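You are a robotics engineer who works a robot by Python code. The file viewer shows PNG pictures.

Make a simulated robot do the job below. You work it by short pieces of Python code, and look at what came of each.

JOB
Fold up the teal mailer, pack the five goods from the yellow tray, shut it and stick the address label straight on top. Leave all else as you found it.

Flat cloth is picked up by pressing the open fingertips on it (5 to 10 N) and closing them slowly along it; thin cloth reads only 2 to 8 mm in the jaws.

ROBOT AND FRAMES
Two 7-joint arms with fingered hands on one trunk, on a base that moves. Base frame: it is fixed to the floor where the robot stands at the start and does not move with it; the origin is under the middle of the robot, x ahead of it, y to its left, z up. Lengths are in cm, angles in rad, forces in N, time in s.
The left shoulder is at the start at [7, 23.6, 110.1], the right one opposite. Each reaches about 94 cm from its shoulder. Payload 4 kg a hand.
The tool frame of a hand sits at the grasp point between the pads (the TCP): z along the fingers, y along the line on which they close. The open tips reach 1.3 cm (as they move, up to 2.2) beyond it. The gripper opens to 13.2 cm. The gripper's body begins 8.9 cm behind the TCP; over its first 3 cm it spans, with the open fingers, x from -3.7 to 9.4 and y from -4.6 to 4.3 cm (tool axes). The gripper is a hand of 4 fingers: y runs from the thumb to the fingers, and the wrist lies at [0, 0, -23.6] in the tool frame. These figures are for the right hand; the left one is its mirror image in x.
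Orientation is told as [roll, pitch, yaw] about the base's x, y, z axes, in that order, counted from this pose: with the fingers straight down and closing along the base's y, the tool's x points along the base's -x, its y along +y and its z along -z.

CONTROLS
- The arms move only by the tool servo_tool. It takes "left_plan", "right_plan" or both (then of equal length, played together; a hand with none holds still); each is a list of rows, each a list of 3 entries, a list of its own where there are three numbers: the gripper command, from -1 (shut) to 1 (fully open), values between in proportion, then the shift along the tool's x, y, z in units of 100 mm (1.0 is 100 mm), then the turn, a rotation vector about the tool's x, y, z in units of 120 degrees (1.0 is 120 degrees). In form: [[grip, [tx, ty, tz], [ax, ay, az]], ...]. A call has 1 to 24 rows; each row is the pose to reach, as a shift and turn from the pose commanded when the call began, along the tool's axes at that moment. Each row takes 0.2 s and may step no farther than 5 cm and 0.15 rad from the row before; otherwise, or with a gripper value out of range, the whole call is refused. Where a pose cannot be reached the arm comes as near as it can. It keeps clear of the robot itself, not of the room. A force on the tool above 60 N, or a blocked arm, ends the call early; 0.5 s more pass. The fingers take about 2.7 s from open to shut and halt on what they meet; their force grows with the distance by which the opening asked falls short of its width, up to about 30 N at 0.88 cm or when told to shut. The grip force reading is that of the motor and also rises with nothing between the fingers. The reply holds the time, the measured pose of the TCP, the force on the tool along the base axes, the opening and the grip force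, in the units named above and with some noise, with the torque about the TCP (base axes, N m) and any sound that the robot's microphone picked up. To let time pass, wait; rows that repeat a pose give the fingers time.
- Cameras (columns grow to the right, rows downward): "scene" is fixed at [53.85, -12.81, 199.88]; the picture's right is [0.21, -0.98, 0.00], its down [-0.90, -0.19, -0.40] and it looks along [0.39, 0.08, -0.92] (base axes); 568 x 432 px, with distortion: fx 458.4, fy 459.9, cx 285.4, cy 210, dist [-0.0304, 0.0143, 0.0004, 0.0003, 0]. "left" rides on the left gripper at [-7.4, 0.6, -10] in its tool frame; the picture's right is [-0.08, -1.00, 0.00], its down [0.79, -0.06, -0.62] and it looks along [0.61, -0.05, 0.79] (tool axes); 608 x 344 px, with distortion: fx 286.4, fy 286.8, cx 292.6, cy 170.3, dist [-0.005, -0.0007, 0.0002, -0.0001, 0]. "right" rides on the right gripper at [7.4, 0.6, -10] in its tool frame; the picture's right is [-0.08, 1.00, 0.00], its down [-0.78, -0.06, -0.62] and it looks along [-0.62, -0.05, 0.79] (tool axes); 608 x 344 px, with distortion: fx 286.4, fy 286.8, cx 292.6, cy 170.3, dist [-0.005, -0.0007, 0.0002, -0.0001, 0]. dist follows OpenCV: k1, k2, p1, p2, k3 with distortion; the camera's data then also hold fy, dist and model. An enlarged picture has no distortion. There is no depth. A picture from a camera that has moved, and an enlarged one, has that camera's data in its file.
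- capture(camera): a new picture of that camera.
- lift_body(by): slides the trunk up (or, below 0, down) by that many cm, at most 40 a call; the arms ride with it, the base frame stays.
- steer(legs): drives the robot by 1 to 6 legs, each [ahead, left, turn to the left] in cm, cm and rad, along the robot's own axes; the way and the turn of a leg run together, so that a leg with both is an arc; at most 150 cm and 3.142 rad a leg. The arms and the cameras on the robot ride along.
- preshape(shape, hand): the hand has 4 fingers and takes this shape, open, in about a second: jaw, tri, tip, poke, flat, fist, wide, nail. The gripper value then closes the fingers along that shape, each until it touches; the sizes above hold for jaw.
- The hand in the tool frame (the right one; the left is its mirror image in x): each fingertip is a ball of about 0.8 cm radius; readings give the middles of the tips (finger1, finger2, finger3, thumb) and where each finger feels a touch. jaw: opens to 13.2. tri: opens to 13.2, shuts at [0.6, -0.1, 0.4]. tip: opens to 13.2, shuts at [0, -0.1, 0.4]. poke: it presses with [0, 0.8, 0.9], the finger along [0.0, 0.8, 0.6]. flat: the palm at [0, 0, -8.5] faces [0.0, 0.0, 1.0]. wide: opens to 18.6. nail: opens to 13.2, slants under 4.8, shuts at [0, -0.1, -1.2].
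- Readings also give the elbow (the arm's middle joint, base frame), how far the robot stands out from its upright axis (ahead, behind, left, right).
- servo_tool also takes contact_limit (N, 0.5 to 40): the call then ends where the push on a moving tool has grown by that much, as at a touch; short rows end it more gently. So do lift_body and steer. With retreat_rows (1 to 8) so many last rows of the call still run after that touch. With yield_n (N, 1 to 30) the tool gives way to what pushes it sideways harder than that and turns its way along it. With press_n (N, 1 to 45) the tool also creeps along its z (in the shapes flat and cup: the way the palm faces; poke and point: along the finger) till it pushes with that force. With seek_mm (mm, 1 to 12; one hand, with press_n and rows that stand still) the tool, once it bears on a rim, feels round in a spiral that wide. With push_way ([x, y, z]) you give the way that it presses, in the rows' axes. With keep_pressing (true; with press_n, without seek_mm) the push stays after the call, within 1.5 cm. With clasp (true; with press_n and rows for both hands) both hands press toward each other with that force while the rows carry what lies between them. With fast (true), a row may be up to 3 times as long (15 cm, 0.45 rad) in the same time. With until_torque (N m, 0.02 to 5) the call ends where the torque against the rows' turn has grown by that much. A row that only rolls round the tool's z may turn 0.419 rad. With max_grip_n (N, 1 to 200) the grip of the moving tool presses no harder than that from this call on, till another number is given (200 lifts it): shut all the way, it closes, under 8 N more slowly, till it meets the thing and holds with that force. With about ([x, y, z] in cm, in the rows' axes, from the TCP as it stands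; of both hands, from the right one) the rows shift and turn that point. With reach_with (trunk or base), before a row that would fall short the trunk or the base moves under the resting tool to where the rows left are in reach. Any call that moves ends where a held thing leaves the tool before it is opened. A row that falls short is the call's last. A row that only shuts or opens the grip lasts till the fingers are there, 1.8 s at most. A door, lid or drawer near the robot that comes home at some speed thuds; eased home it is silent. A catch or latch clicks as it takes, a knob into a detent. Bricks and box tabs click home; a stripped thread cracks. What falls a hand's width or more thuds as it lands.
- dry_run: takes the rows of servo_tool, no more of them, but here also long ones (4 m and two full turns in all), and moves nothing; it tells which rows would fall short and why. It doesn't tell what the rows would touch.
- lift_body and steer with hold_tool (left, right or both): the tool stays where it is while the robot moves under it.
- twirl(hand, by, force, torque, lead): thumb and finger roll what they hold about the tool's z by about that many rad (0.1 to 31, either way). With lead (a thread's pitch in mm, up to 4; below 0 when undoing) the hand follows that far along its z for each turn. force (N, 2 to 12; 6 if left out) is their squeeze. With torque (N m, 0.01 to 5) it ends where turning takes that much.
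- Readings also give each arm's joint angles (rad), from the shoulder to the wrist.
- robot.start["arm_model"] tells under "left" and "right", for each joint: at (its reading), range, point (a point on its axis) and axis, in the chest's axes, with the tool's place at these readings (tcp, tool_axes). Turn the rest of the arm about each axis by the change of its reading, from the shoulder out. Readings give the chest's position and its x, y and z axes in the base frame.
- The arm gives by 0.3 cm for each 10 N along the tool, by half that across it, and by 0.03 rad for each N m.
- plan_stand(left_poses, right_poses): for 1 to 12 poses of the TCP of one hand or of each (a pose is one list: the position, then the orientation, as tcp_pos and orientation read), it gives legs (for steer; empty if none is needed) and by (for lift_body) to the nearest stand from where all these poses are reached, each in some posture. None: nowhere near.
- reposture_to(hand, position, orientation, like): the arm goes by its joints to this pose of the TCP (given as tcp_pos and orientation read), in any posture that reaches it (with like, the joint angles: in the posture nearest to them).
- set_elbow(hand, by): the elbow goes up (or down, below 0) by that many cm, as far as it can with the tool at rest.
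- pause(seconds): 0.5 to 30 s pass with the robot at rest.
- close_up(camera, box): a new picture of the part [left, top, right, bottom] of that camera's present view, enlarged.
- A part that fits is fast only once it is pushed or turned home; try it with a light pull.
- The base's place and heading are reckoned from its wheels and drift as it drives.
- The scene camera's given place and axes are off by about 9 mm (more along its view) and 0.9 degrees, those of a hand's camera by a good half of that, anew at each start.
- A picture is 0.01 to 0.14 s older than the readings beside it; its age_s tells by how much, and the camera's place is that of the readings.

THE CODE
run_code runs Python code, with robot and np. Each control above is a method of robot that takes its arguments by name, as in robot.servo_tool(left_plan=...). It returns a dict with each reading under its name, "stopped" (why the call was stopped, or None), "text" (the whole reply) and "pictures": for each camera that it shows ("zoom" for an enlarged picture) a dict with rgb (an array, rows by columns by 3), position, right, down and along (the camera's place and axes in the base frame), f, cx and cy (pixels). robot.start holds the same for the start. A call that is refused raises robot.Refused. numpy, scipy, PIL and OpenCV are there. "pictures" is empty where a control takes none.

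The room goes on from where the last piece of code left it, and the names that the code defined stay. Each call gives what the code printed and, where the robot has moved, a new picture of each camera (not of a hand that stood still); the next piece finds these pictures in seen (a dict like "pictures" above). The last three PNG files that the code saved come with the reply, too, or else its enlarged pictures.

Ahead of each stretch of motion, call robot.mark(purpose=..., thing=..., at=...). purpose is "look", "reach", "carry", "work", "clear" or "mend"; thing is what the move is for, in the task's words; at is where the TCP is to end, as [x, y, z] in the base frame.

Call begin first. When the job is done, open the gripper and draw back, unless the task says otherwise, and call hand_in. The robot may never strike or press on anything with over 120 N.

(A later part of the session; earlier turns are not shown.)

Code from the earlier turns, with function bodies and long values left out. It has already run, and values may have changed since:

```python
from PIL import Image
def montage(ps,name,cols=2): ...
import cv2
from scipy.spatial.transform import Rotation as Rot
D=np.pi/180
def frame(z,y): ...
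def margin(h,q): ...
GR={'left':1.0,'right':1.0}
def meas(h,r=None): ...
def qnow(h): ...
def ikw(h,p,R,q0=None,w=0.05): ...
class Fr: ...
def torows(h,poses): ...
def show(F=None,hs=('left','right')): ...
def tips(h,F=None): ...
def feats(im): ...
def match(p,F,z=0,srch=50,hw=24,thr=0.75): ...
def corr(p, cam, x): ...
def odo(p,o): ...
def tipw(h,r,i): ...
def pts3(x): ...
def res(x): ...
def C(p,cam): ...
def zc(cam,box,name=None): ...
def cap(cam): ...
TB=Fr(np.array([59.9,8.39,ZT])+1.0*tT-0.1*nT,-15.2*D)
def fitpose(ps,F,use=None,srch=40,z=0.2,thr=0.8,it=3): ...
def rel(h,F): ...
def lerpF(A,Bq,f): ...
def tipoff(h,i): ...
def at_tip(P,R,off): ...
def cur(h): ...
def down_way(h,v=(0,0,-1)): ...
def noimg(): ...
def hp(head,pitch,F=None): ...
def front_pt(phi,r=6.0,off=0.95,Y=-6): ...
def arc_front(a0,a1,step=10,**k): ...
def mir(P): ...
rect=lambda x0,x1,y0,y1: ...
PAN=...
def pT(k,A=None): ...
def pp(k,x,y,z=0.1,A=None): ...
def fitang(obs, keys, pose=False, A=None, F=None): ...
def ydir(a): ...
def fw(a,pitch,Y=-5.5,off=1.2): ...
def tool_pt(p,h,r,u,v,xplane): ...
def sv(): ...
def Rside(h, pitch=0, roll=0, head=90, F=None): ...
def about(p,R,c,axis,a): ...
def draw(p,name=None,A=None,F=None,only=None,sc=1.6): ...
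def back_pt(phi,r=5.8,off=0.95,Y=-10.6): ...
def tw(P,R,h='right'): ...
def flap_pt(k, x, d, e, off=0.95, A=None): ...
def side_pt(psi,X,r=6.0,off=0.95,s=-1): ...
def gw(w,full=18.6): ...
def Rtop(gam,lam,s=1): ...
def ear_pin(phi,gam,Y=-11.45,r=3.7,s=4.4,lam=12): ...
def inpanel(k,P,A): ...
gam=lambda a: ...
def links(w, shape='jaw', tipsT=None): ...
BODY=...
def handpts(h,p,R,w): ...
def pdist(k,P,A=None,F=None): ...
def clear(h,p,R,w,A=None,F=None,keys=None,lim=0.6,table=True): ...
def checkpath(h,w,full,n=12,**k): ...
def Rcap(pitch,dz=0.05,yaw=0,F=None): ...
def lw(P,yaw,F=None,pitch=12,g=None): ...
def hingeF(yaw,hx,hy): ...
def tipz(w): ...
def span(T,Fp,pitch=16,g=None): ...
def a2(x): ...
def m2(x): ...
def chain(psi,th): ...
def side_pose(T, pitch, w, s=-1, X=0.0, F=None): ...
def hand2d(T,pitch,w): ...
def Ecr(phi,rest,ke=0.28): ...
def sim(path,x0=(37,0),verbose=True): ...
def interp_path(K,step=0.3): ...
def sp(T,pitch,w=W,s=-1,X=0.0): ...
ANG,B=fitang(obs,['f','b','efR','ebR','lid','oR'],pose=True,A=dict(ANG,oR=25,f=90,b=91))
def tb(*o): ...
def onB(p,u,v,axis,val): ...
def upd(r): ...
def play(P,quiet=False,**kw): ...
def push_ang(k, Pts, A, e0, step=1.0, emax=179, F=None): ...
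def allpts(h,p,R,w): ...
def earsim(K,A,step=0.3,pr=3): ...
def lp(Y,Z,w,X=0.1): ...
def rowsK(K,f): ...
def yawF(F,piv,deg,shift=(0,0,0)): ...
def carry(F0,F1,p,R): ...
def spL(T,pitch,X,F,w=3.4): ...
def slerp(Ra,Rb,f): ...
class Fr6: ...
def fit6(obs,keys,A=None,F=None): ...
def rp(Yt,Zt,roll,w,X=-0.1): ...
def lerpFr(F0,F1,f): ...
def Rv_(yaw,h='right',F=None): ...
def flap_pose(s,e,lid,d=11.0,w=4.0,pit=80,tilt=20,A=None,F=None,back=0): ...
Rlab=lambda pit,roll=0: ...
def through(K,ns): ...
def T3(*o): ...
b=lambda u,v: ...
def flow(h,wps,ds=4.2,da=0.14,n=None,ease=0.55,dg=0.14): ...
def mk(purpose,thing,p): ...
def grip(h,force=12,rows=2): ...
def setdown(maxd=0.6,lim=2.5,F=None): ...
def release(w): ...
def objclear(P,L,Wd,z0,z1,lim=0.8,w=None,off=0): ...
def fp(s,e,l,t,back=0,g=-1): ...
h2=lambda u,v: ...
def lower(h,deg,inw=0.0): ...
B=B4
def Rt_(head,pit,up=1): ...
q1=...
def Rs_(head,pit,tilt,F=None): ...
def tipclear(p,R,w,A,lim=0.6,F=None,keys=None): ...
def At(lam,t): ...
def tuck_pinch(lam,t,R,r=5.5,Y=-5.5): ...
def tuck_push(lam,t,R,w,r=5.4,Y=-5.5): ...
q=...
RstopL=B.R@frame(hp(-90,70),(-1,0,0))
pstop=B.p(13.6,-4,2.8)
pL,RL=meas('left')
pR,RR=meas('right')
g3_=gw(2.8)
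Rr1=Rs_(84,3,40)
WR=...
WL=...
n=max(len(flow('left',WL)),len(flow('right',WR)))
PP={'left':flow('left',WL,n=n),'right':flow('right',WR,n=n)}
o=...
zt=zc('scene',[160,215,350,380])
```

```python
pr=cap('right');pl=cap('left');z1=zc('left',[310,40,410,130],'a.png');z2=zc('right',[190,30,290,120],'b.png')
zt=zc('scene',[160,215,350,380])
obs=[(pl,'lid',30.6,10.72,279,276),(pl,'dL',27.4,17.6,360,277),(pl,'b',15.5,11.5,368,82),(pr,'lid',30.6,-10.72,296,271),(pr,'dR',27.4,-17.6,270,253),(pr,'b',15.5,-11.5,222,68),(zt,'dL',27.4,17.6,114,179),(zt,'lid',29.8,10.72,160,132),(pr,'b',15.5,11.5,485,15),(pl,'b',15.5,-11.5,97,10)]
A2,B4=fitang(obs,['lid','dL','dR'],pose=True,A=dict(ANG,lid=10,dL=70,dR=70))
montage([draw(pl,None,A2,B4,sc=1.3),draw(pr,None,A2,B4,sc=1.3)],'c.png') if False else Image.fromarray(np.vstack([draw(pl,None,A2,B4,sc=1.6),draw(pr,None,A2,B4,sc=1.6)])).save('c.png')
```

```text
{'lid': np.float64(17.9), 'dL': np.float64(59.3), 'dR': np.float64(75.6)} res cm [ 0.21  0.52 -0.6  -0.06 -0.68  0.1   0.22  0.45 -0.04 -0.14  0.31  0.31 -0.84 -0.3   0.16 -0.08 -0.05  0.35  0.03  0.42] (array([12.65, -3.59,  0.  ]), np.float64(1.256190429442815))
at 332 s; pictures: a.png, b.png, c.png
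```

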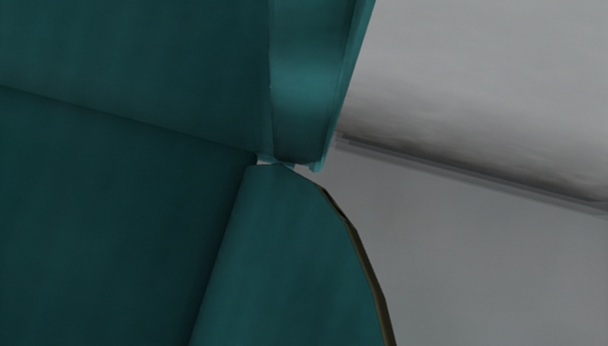

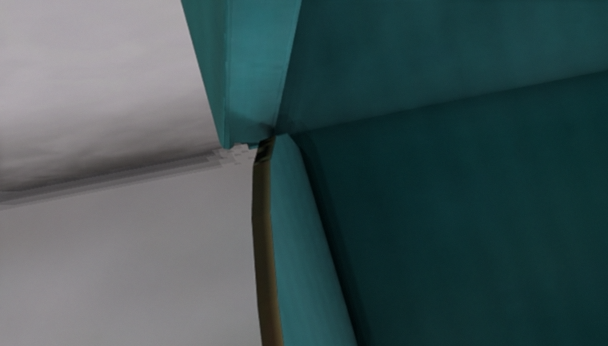

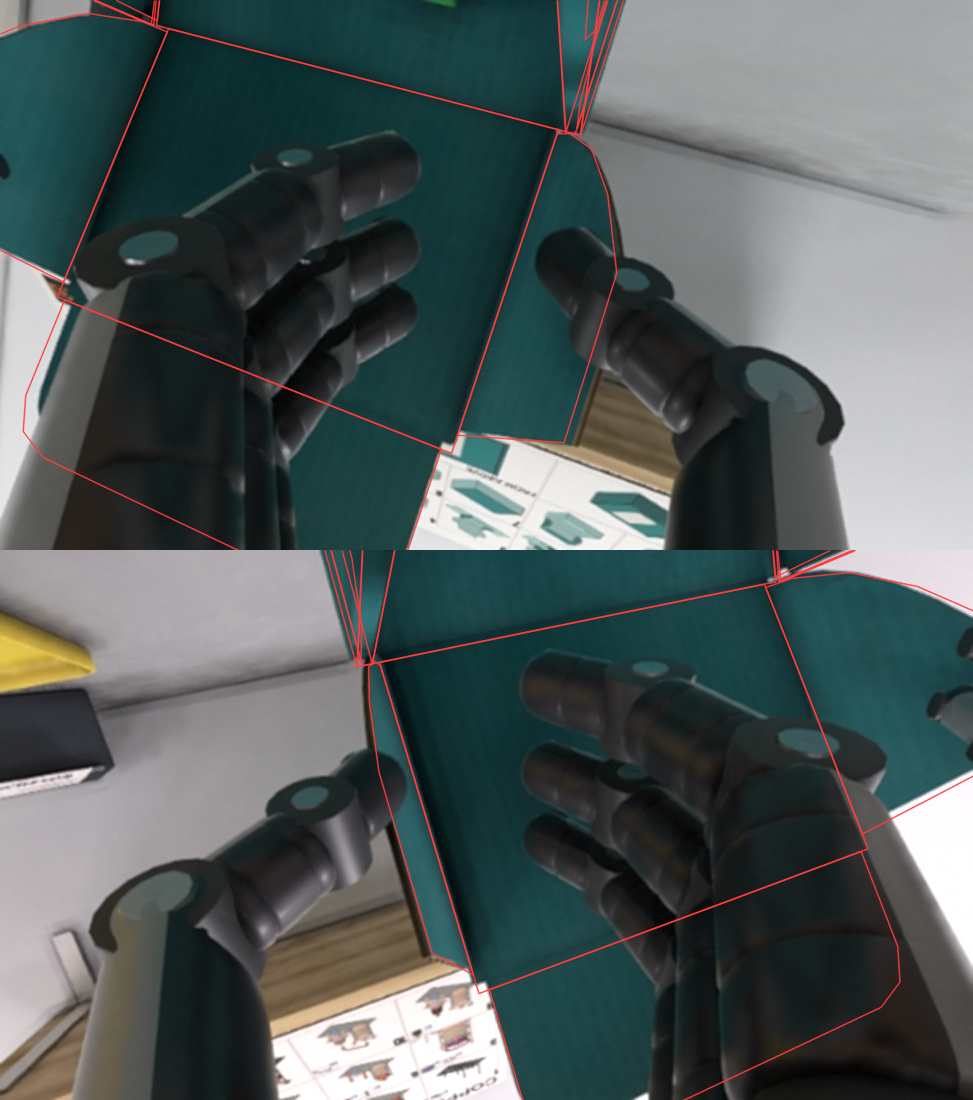

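```python
obs=[(pl,'lid',30.6,10.72,279,276),(pl,'dL',27.4,17.6,360,277),(z1,'lid',15.7,10.72,248,166),(pr,'lid',30.6,-10.72,296,271),(pr,'dR',27.4,-17.6,270,253),(z2,'lid',15.7,-10.72,290,137),(zt,'dL',27.4,17.6,114,179),(zt,'lid',29.8,10.72,160,132),(zt,'dR',27.4,-17.6,377,322),(zt,'lid',29.8,-10.72,387,240)]
A2,B4=fitang(obs,['lid','dL','dR'],pose=True,A=dict(ANG,lid=15,dL=57,dR=75))
draw(zt,'a.png',A2,B4,sc=2)
print(T3((pl,360,277),(zt,114,179)),B4.inv(TB.p(T3((pl,360,277),(zt,114,179))[0])),pp('dL',27.4,17.6,0.1,A2))
print(B4.inv(TB.p(T3((pl,279,276),(zt,160,132))[0])),pp('lid',30.6,10.72,0.1,A2))
print(B4.inv(TB.p(T3((pr,270,253),(zt,377,322))[0])),pp('dR',27.4,-17.6,0.1,A2))
print(tips('left',B4),tips('right',B4))
```

```text
{'lid': np.float64(17.7), 'dL': np.float64(58.5), 'dR': np.float64(76.1)} res cm [ 0.18  0.47 -0.64 -0.07  0.16  0.    0.09  0.33 -0.18 -0.27  0.07  0.58 -0.79 -0.39  0.25 -0.14 -0.14  0.02  0.1   0.15] (array([12.8 , -3.67,  0.  ]), np.float64(1.796587365595107))
(array([11.19, 10.45, 17.34]), array([0.52, 0.52])) [-1.16 14.17 17.34] [-1.08 14.31 17.7 ]
[ 3.61 10.59 22.05] [ 3.66 10.72 22.41]
[ -1.83 -12.39  17.67] [ -1.86 -12.37  17.47]
[[-3.55  9.49 11.26]
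 [-2.47  9.73 13.28]
 [-1.43  9.93 15.33]
 [-2.36 11.55 12.99]] [[ -3.6   -9.32  11.5 ]
 [ -2.46  -9.43  13.41]
 [ -1.37  -9.55  15.46]
 [ -2.24 -11.23  13.31]]
at 332 s; pictures: a.png
```

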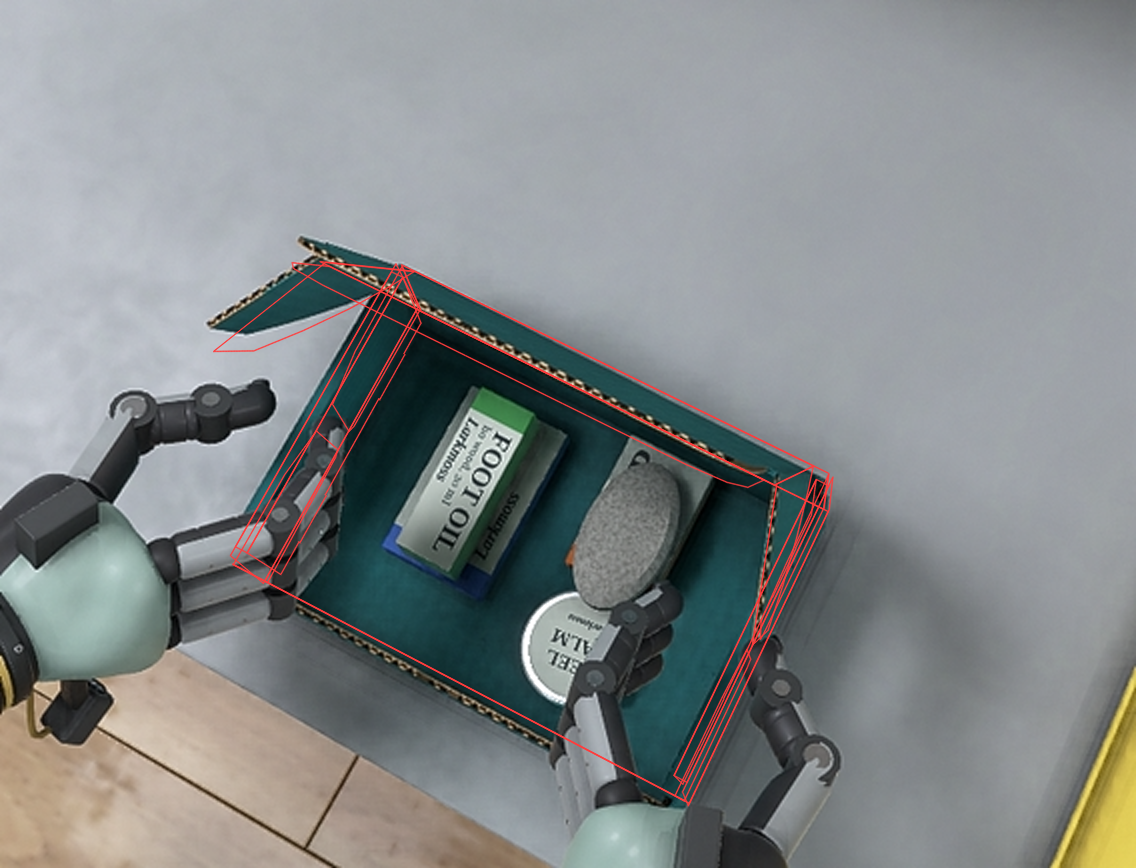

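```python
r=upd(robot.pause(seconds=0.5));show()
pr=cap('right');pl=cap('left');zt=zc('scene',[160,215,350,380])
for im,n in ((pl,'a.png'),(pr,'b.png'),(zt,'c.png')): Image.fromarray(cv2.resize(im['rgb'],None,fx=2,fy=2,interpolation=cv2.INTER_CUBIC)).save(n)
```

```text
t=332.4 stopped=None
  left p [-2.35 10.52 13.36] z [ 0.85 -0.32 -0.43] y [-0.25 -0.95  0.2 ] F [-0.12  0.48  0.4 ] w 2.69 gf 0.1 wide q [ 0.88  0.85 -2.07  2.32  1.19 -0.85 -0.83]
  right p [ -2.13 -10.49  13.53] z [ 0.84  0.33 -0.44] y [-0.28  0.94  0.17] F [-0.82 -1.65 -0.1 ] w 2.58 gf 0.1 wide q [ 0.9   0.97 -2.01  2.33  0.94 -0.8  -0.7 ]
     right_touch [None, None, None, [-0.45, -2.52, 1.44]]
at 332 s; pictures: scene, a.png, b.png, c.png
```

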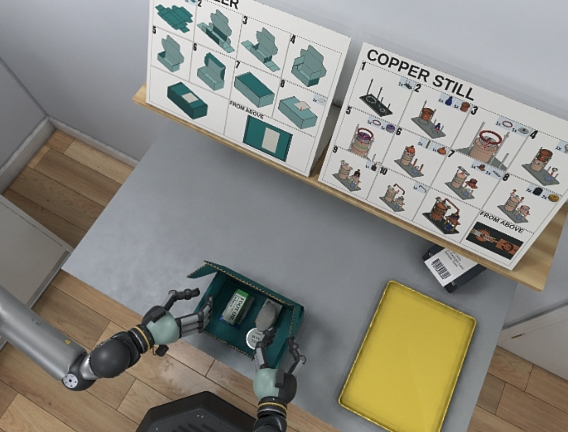

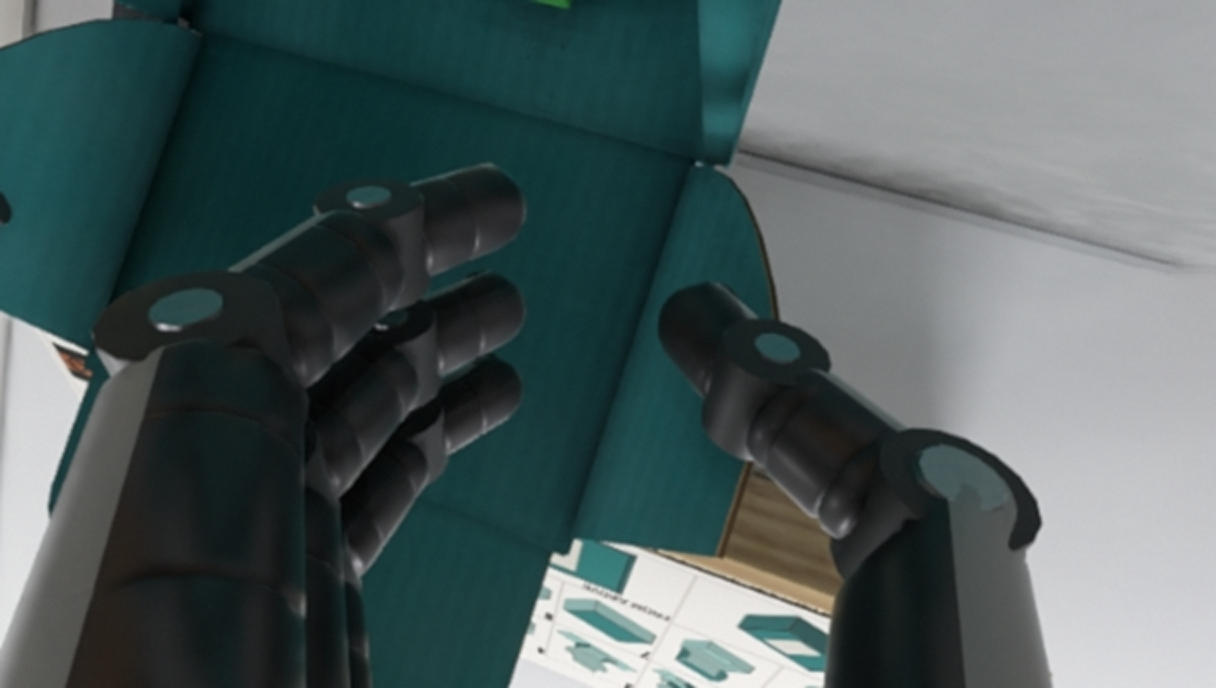

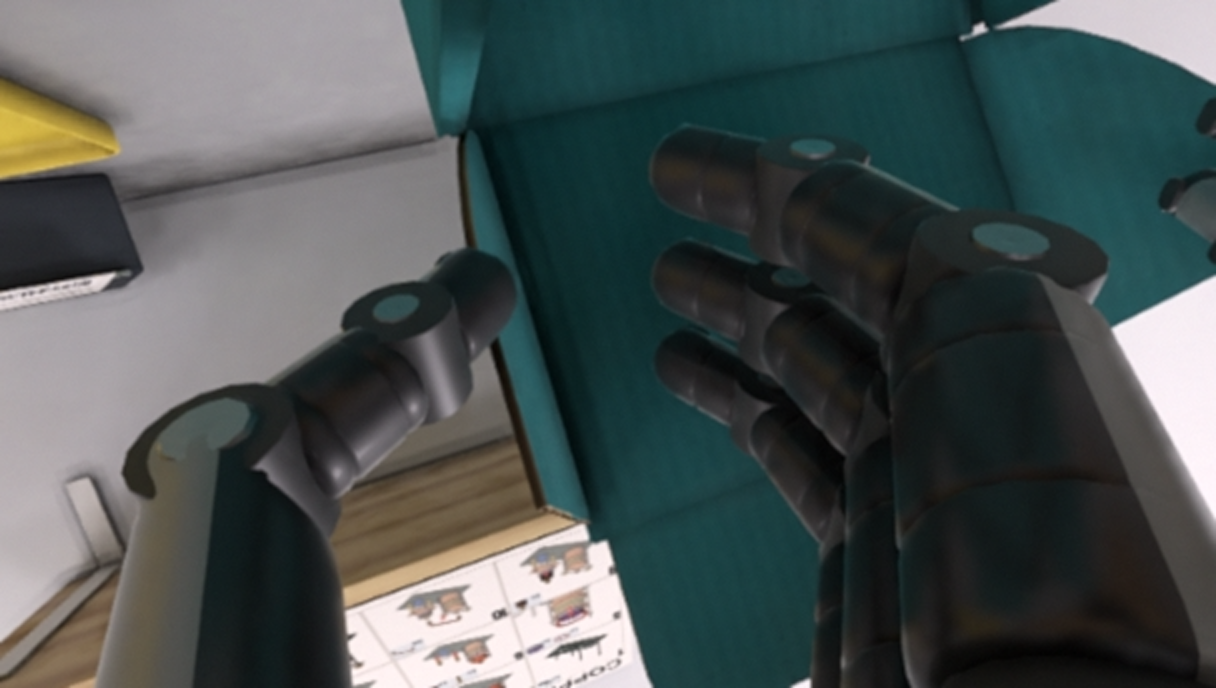

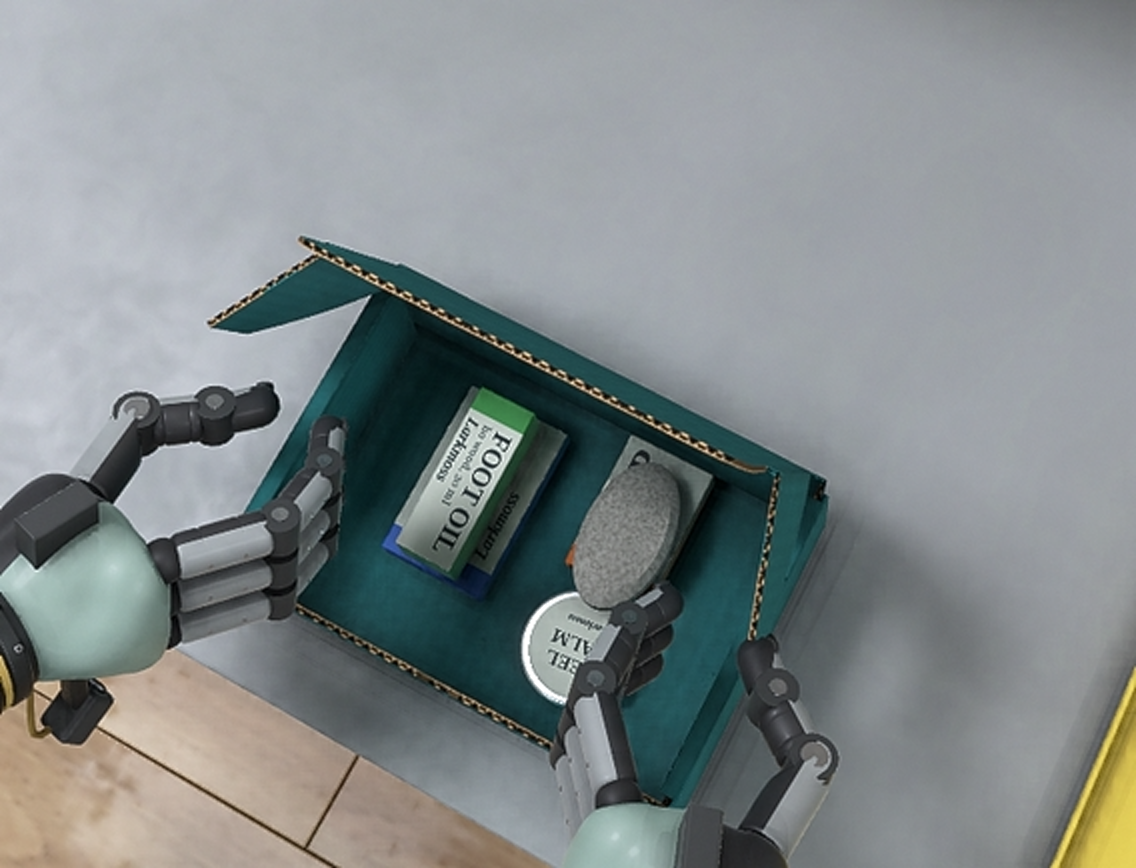

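```python
obs=[(pl,'lid',30.6,10.72,*h2(566,551)),(pl,'dL',27.4,17.6,*h2(721,555)),(pl,'lid',15.7,10.72,*h2(697,167)),(pr,'lid',30.6,-10.72,*h2(593,542)),(pr,'dR',27.4,-17.6,*h2(541,506)),(pr,'lid',15.7,-10.72,*h2(472,130)),
(zt,'dL',27.4,17.6,*h2(210,324)),(zt,'lid',29.8,10.72,*h2(318,257)),(zt,'dR',27.4,-17.6,*h2(752,636)),(zt,'lid',29.8,-10.72,*h2(776,474)),(zt,'b',15.5,-11.5,*h2(824,481)),(zt,'b',15.5,11.5,*h2(402,266))]
A2,B4=fitang(obs,['lid','dL','dR'],pose=True,A=dict(ANG,lid=15,dL=57,dR=75));B=B4;ANG.update(A2);draw(zt,'a.png',sc=2)
l0=ANG['lid'];eL=ANG['dL'];print(180-ANG['b']-l0)
def fq(s,e,l,t,w=4.0,d=11.0,g=-1): return flap_pose(s,e,l,d=d,w=w,pit=70,tilt=t)+(g,)
pL,RL=cur('left')
WL=[(B.p(-3.2,13,14.5),slerp(RL,fq(1,eL,l0,12)[1],0.3),gw(3.4)),fq(1,eL,l0,12,9.5,11.3,gw(3.6)),fq(1,eL,l0,12,4.0,11.0,gw(3.0))]
PL=flow('left',WL)
for p,R,g in PL: print(B.inv(p).round(1),clear('left',p,R,(g+1)*9.3,lim=0.8))
ext=[fq(1,92,l0,20),fq(1,92,42,20)]
pe,Re,_=ext[-1];print(B.inv(pe))
RstopL=B.R@frame(hp(-90,70),(-1,0,0))
ext+=[(B.p(B.inv(pe)+[-3.6,0,1.6]),Re,gw(2.8)),(B.p(B.inv(pe)+[-4.6,4.5,2.5]),slerp(Re,RstopL,0.2),gw(2.8)),(B.p(0,19,16),slerp(Re,RstopL,0.55),gw(2)),(B.p(10,14,14),slerp(Re,RstopL,0.85),gw(1)),(B.p(14.5,4,9),RstopL,gw(1)),(B.p(13.6,-4,2.8),RstopL,gw(1))]
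print(len(PL));print(robot.dry_run(left_plan=torows('left',PL+ext))['text'])
```

```text
{'lid': np.float64(16.0), 'dL': np.float64(53.1), 'dR': np.float64(75.8)} res cm [ 0.04  0.4   0.11  0.2  -0.03  0.    0.1   0.29  0.04  0.09  0.17  0.62 -0.14  0.22  0.56 -0.29 -0.02  0.18  0.11  0.1   0.12 -0.28 -0.07 -0.12] (array([12.73, -3.58,  0.  ]), np.float64(1.3632294573812311))
75.54745216512302
[-2.9 11.3 13.7] []
[-3.1 12.4 14.2] []
[-3.3 13.5 14.8] []
[-3.3 14.5 15.3] []
[-3.2 15.4 15.9] []
[-2.8 16.1 16.5] []
[-2.2 16.4 17. ] []
[-0.1 14.9 17.5] []
[ 2.  13.1 17.8] []
[-2.3  10.58 13.69]
9
every row is in reach
left fingertips at the last pose, as now bent (base frame): [[82.0, -2.1, 81.2], [81.5, -4.2, 82.0], [80.9, -6.2, 82.9], [85.9, -5.2, 82.2]]
at 332 s; pictures: scene, a.png
```

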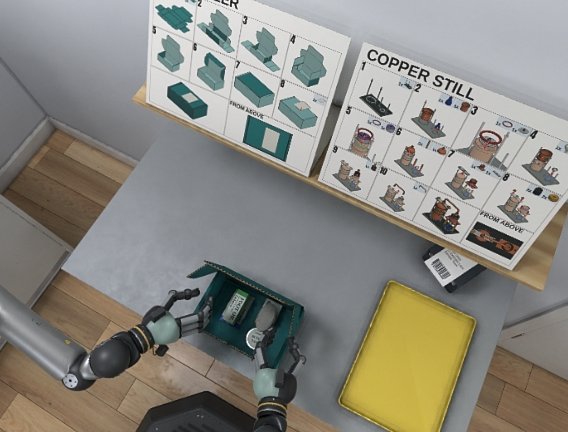

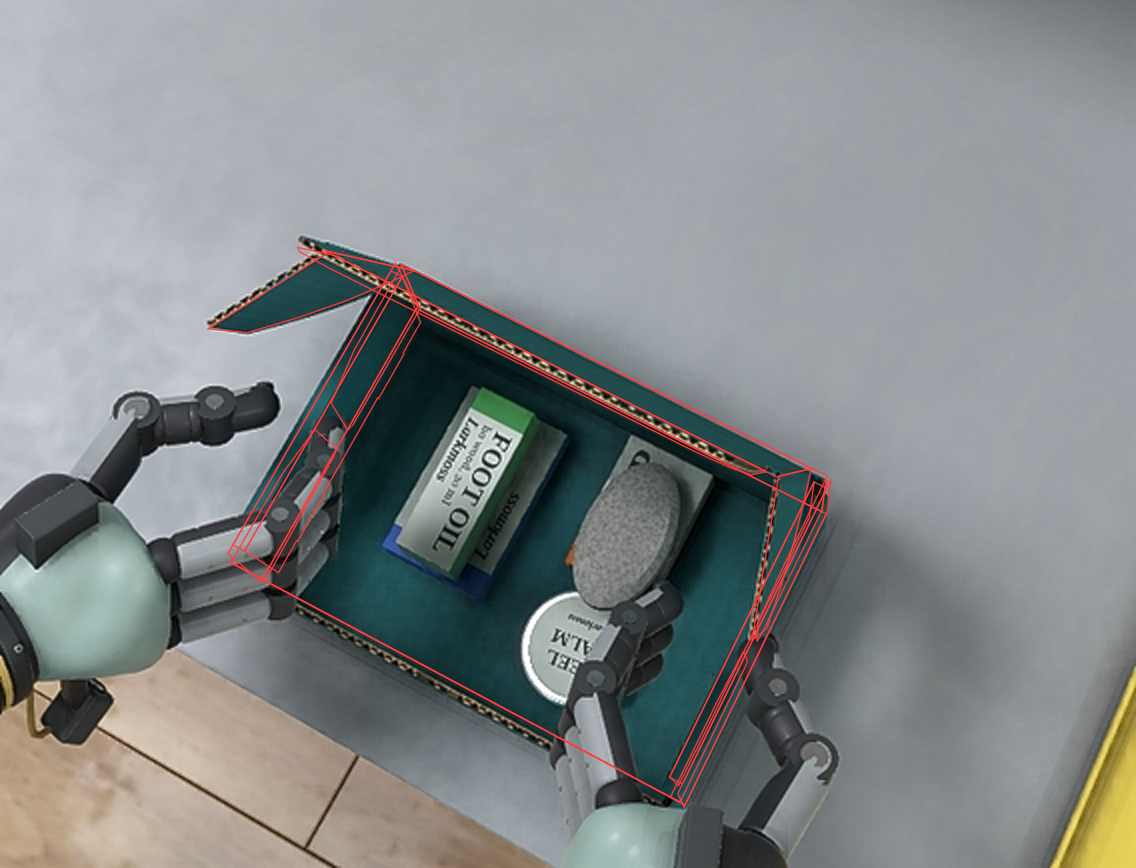

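```python
pR,RR=cur('right');Rr1=Rs_(84,3,40)
WR=[(B.p(-3.6,-11.2,13.6),slerp(RR,Rr1,0.16),gw(2.8)),(B.p(-4.6,-15,14.4),slerp(RR,Rr1,0.45),gw(4)),(B.p(-3.5,-19,15.8),slerp(RR,Rr1,0.8),gw(7)),(B.p(-0.5,-20,16.8),Rr1,gw(9))]
PR=flow('right',WR);PL=flow('left',WL,n=len(PR));Ar=dict(ANG,dR=53)
for p,R,g in PR: print(B.inv(p).round(1),clear('right',p,R,(g+1)*9.3,Ar,lim=0.8))
print(clear('right',*PR[-1][:2],18,Ar,lim=1.5))
t=robot.dry_run(left_plan=torows('left',PL),right_plan=torows('right',PR))['text'];print(t)
```

```text
[ -2.9 -10.6  13.5] []
[ -3.2 -10.9  13.6] []
[ -3.7 -11.3  13.6] []
[ -4.1 -12.   13.7] []
[ -4.5 -13.1  13.9] []
[ -4.7 -14.2  14.2] []
[ -4.6 -15.2  14.4] []
[ -4.3 -16.   14.7] ['f3[1]-dR 0.5']
[ -4.1 -16.9  15. ] ['f3[0]-dR 0.3']
[ -3.9 -17.8  15.3] []
[ -3.6 -18.6  15.6] []
[ -3.3 -19.2  15.9] []
[ -2.4 -19.7  16.3] []
[ -1.3 -19.9  16.6] []
[ -0.5 -20.   16.8] []
[]
every row is in reach
left fingertips at the last pose, as now bent (base frame): [[73.7, 15.0, 95.9], [74.8, 13.4, 97.1], [75.9, 11.8, 98.4], [78.6, 16.0, 97.2]]
right fingertips at the last pose, as now bent (base frame): [[66.0, -15.8, 99.9], [67.7, -16.5, 98.4], [69.3, -17.1, 97.0], [64.8, -15.8, 94.9]]
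at 332 s; pictures: scene
```

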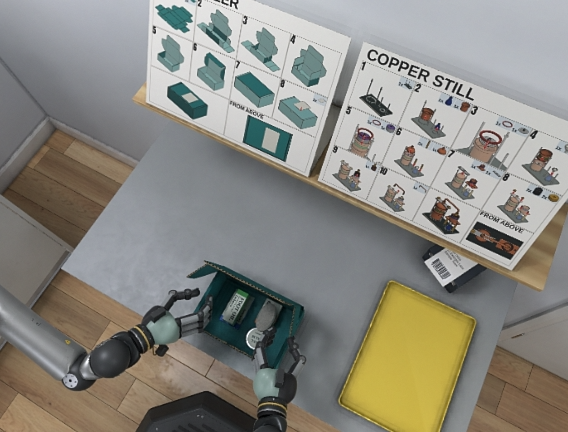

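```python
WR=[(B.p(-3.6,-11.2,13.6),slerp(RR,Rr1,0.16),gw(2.8)),(B.p(-4.9,-15,14.4),slerp(RR,Rr1,0.45),gw(3)),(B.p(-4,-19.2,15.8),slerp(RR,Rr1,0.8),gw(5)),(B.p(-0.5,-20,16.8),Rr1,gw(8))]
PR=flow('right',WR);PL=flow('left',WL,n=len(PR))
t=robot.dry_run(left_plan=torows('left',PL),right_plan=torows('right',PR))['text'];print(t.split('\n')[0])
if t.startswith('every'):
    mk('mend','teal mailer dust flaps',PL[-1][0]);r=play({'left':PL,'right':PR})
    r=upd(robot.preshape(shape='tip',hand='right'));GR['right']=1;show();print(r['right_fingertips'])
    ANG['dR']=53;pr=cap('right');pl=cap('left');draw(pl,'a.png',sc=2);draw(pr,'b.png',sc=2);zt=zc('scene',[160,215,350,380]);draw(zt,'c.png',sc=2)
```

```text
every row is in reach
t=337.4 stopped=None
  left p [ 1.92 13.08 17.49] z [ 0.37 -0.36 -0.86] y [-0.67 -0.74  0.02] F [-0.9  -0.53  0.1 ] w 2.85 gf 0.0 wide q [ 1.76  0.92 -1.95  2.18 -0.82 -0.28  0.45]
  right p [ -0.32 -20.01  16.81] z [ 0.1   0.99 -0.06] y [ 0.64 -0.02  0.77] F [0.51 0.02 0.6 ] w 13.1 gf 0.0 tip q [ 1.03  1.16 -1.74  1.54  0.16  1.09  1.72]
[[2.36, 10.14, -1.04], [0.07, 7.41, 0.5], [-2.33, 10.17, -1.05], [-0.01, -7.34, 0.51]]
at 337 s; pictures: scene, right, left, a.png, b.png, c.png
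```

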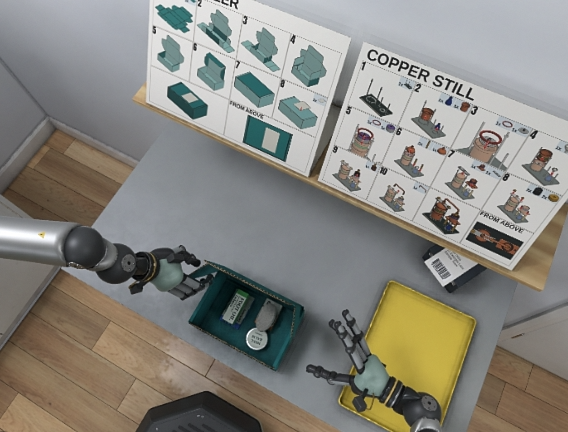

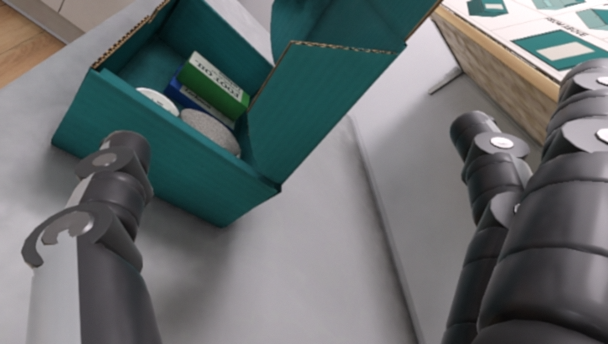

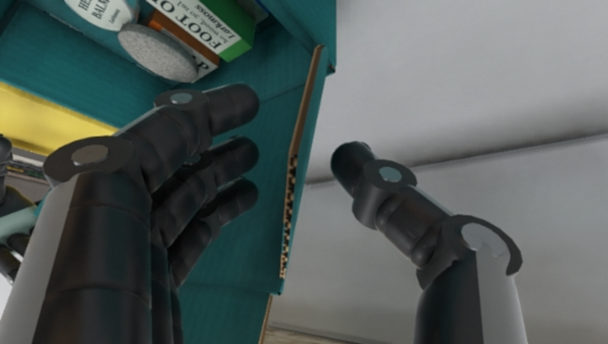

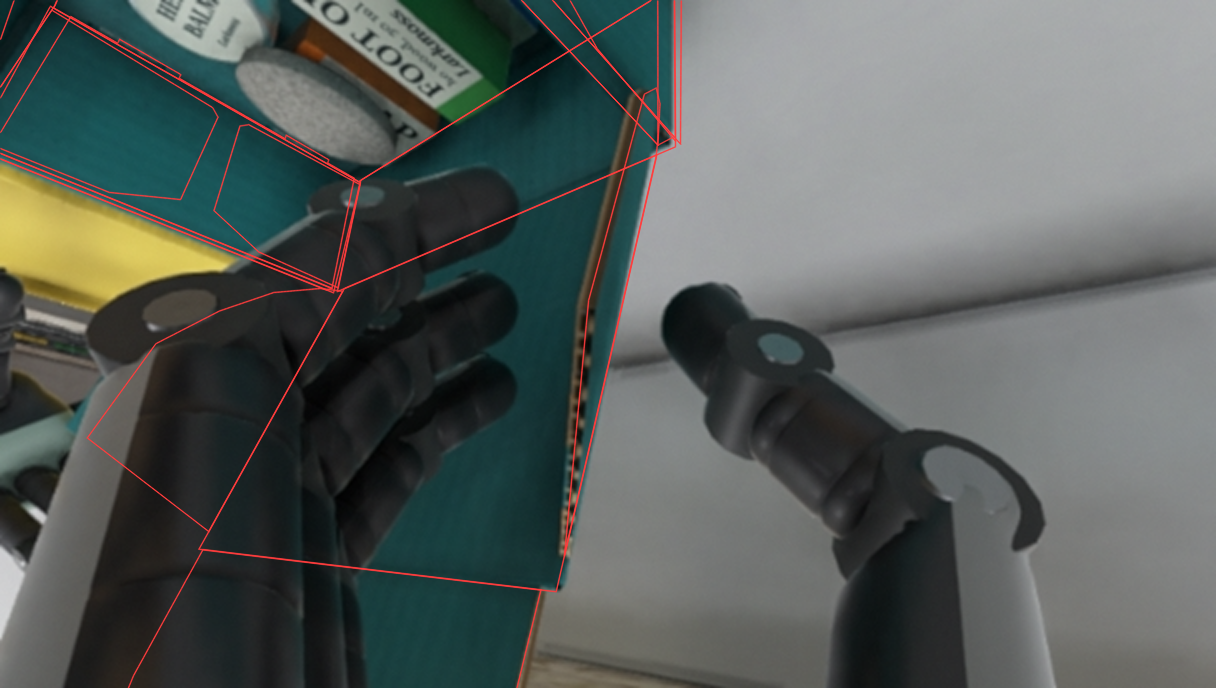

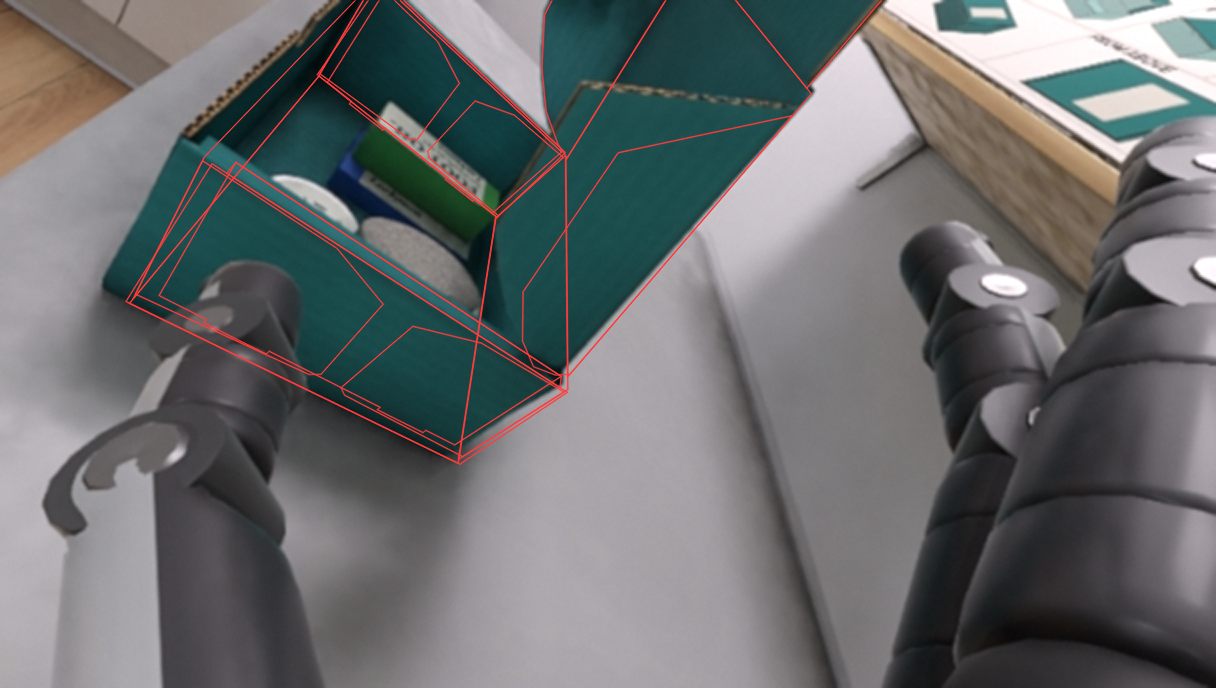

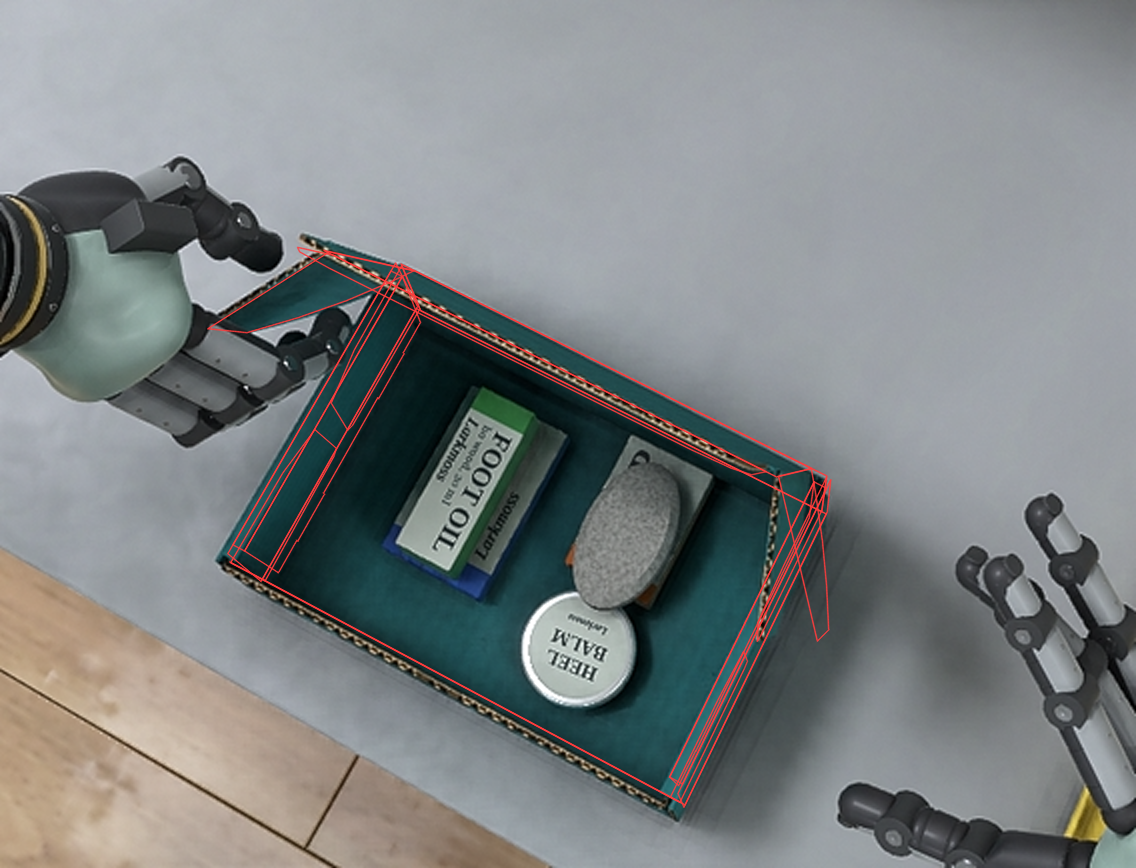

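```python
obs=[(pr,'base',-7.8,-11.85,*h2(104,285)),(pr,'base',7.8,-11.85,*h2(447,452)),(pr,'f',-15.42,-11.5,*h2(184,134)),(pr,'b',15.5,-11.5,*h2(560,383)),(pr,'lid',30.6,-10.72,*h2(812,90)),(pr,'dR',27.4,-17.6,*h2(582,83)),(pr,'lid',29.8,-10.72,*h2(796,106)),
(pl,'lid',30.6,10.72,*h2(560,589)),(pl,'dL',27.4,17.6,*h2(585,307)),(pl,'dL',22.1,17.6,*h2(637,92)),(pl,'b',15.5,11.5,*h2(669,143)),
(zt,'dL',27.4,17.6,*h2(210,324)),(zt,'lid',29.8,10.72,*h2(318,257)),(zt,'dR',27.4,-17.6,*h2(760,637)),(zt,'lid',29.8,-10.72,*h2(776,474)),(zt,'b',15.5,-11.5,*h2(824,481)),(zt,'b',15.5,11.5,*h2(402,266)),(zt,'f',-15.42,11.5,*h2(225,566)),(zt,'f',-15.42,-11.5,*h2(668,806))]
A2,B4=fitang(obs,['f','b','lid','dL','dR'],pose=True,A=dict(ANG,dR=74));draw(pr,'a.png',A2,B4,sc=2);draw(zt,'b.png',A2,B4,sc=2)
print(B4.inv(meas('left')[0]),B4.inv(flap_pose(1,A2['dL'],A2['lid'],pit=70,tilt=12,A=A2,F=B4)[0]))
```

```text
{'f': np.float64(88.4), 'b': np.float64(85.5), 'lid': np.float64(17.5), 'dL': np.float64(54.4), 'dR': np.float64(72.7)} res cm [-0.13  0.17 -0.05  0.37  0.08  0.37  0.02  0.05 -0.06 -0.04 -0.09  0.21 -0.26  0.31  0.06  0.31 -0.01  0.03  0.06  0.02  0.21 -0.11 -0.23  0.24
  0.5  -0.44 -0.22  0.32 -0.04  0.11 -0.16  0.1  -0.27  0.09 -0.23  0.17 -0.44  0.12] (array([11.98, -3.47,  0.  ]), np.float64(0.9673770997407227))
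[ 2.58 12.97 17.49] [ 2.64 13.05 17.88]
at 337 s; pictures: a.png, b.png
```

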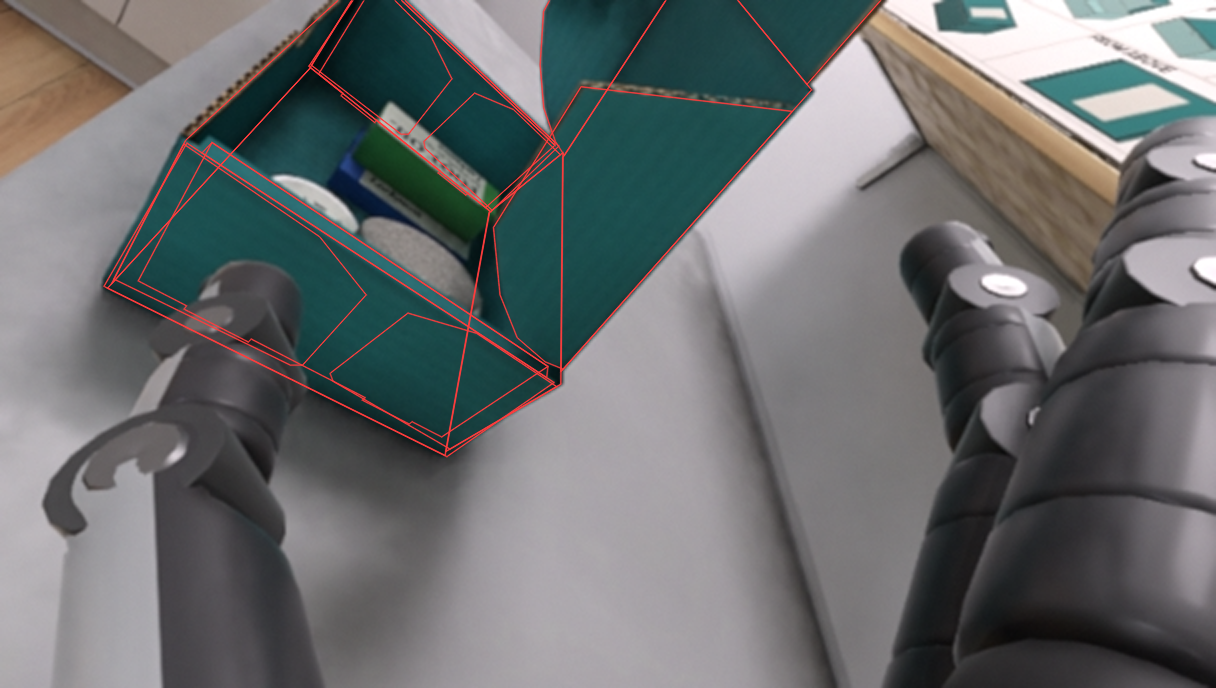

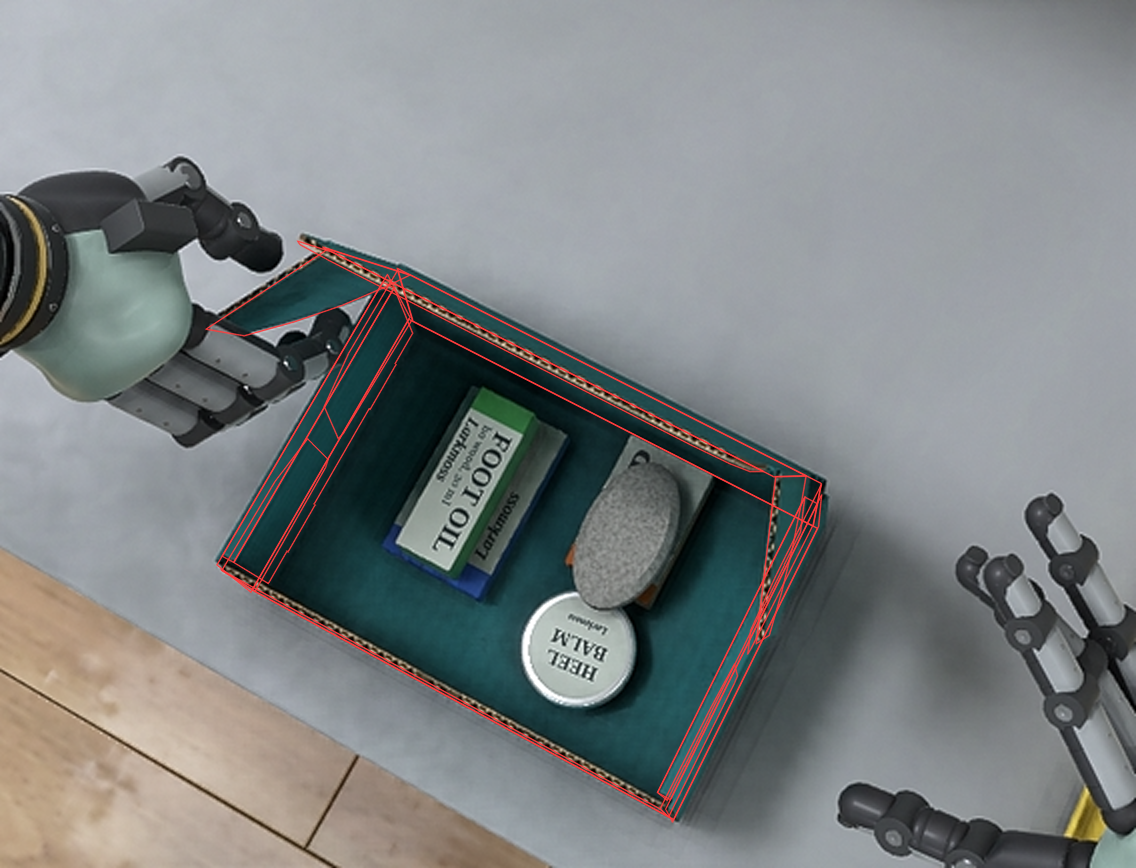

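```python
B=B4;ANG.update(A2);l0=ANG['lid'];eL=ANG['dL'];eR=ANG['dR']
def rpush(e,l,off=0.9,d=10.8,w=5.0):
    A=dict(ANG,dR=e,lid=l);return (B.p(pp('dR',15.5+d,-(10.72+w),0.1-off,A))-Rr1@np.array([0,-0.1,0.45]),Rr1,-1)
pL,RL=cur('left');pR=cur('right')[0];p1=rpush(eR,l0,2.0)[0]
n=11;PL=[(pL,RL,-1)]*n;PR=[(pR+(p1-pR)*f,Rr1,-1) for f in np.clip(np.linspace(-0.3,1,n),0,1)]
mk('reach','teal mailer dust flaps',p1);r=play({'left':PL,'right':PR},max_grip_n=18);r=upd(robot.pause(seconds=0.5));show();print(r['right_fingertips'])
if r['left_gripper_force']>10 and r['right_grip_width']<0.6:
    fs=np.array([0.08,0.25,0.45,0.65,0.83,0.95,1])
    SW={'left':[fq(1,eL+(93-eL)*f,l0,12+8*f,d=10.6) for f in fs],'right':[rpush(eR-14+(94-eR+14)*f,l0) for f in fs]}
    print(B.inv(SW['right'][0][0]),B.inv(meas('right')[0]),tipclear(*SW['right'][-1][:2],0.2,dict(ANG,dR=94)))
    mk('work','teal mailer dust flaps',SW['left'][-1][0]);r=play(SW);show();ANG.update(dL=93,dR=94)
    pr=cap('right');pl=cap('left');draw(pl,'a.png',sc=2);draw(pr,'b.png',sc=2);zt=zc('scene',[160,215,350,380]);draw(zt,'c.png',sc=2)
```

```text
t=341.7 stopped=None
  left p [ 2.51 13.01 17.57] z [ 0.37 -0.36 -0.86] y [-0.66 -0.75  0.02] F [0.82 0.   0.2 ] w 0.0 gf 18.0 wide q [ 1.76  0.92 -1.95  2.19 -0.82 -0.28  0.45]
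     left_touch [[-2.27, -0.11, 0.54], [-0.03, 0.01, 0.47], [2.23, 0.2, 0.41], [-0.03, -0.28, 0.52]]
  right p [  1.61 -14.44  17.63] z [ 0.1   0.99 -0.05] y [ 0.64 -0.03  0.77] F [-0.05  0.61 -0.5 ] w 2.79 gf 0.1 tip q [ 1.03  1.09 -1.7   1.6   0.13  0.96  1.73]
     right_touch [None, None, None, [-0.17, -2.75, 1.24]]
[[2.29, 10.21, -1.2], [0.0, 1.57, 0.58], [-2.32, 10.11, -1.08], [-0.01, -3.13, 0.42]]
at 342 s; pictures: scene, right, left
```

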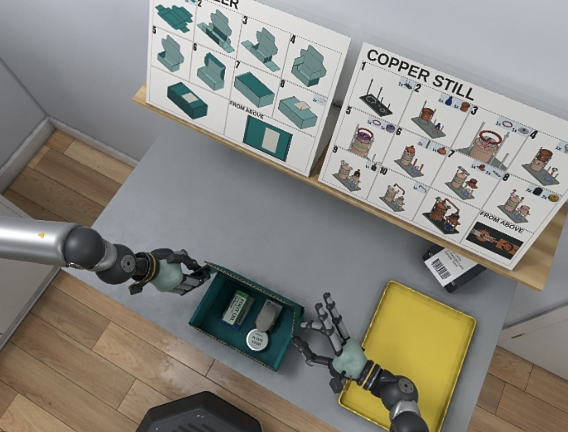

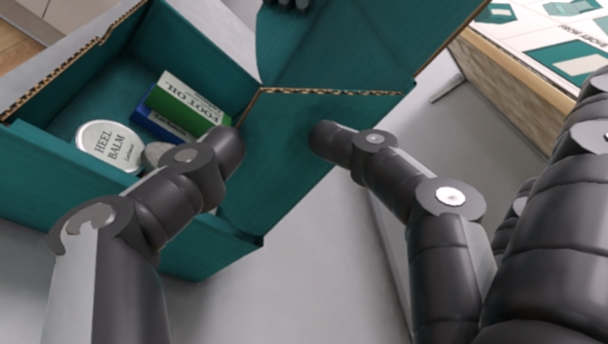

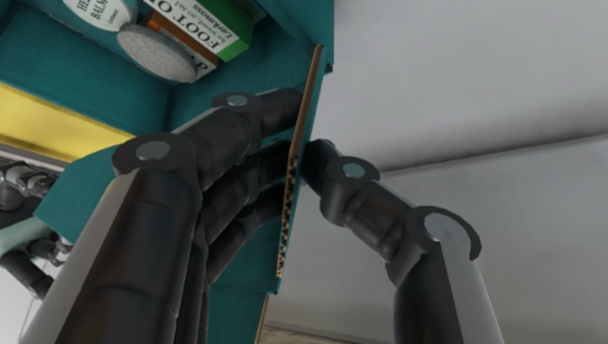

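```python
r=upd(robot.pause(seconds=1.0));show();print(r['right_fingertips'])
if r['left_gripper_force']>10 and r['right_grip_width']<0.8:
    fs=np.array([0.08,0.25,0.45,0.65,0.83,0.95,1])
    SW={'left':[fq(1,eL+(93-eL)*f,l0,12+8*f,d=10.6) for f in fs],'right':[rpush(eR-10+(94-eR+10)*f,l0) for f in fs]}
    print(B.inv(SW['right'][0][0]),B.inv(meas('right')[0]),tipclear(*SW['right'][-1][:2],0.2,dict(ANG,dR=94)))
    mk('work','teal mailer dust flaps',SW['left'][-1][0]);r=play(SW);show();ANG.update(dL=93,dR=94)
pr=cap('right');pl=cap('left');draw(pl,'a.png',sc=2);draw(pr,'b.png',sc=2);zt=zc('scene',[160,215,350,380]);draw(zt,'c.png',sc=2);
```

```text
t=345.0 stopped=None
  left p [ 2.61 12.97 17.62] z [ 0.37 -0.36 -0.86] y [-0.66 -0.75  0.02] F [ 0.75  1.53 -0.2 ] w 0.0 gf 18.0 wide q [ 1.76  0.92 -1.95  2.19 -0.82 -0.28  0.46]
     left_touch [[-2.2, -0.03, 0.53], [0.07, -0.05, 0.46], [2.3, 0.02, 0.27], [0.13, -0.3, 0.5]]
  right p [  1.6  -14.47  17.63] z [ 0.1   0.99 -0.05] y [ 0.64 -0.03  0.77] F [-0.26 -1.   -1.1 ] w 1.07 gf 4.8 tip q [ 1.03  1.1  -1.71  1.6   0.13  0.96  1.73]
     right_touch [None, None, None, [-0.39, -1.9, 1.16]]
[[2.33, 9.4, -0.57], [0.0, -0.06, 0.25], [-2.23, 9.48, -0.64], [-0.07, -1.9, 0.3]]
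at 347 s; pictures: scene, right, a.png, b.png, c.png
```

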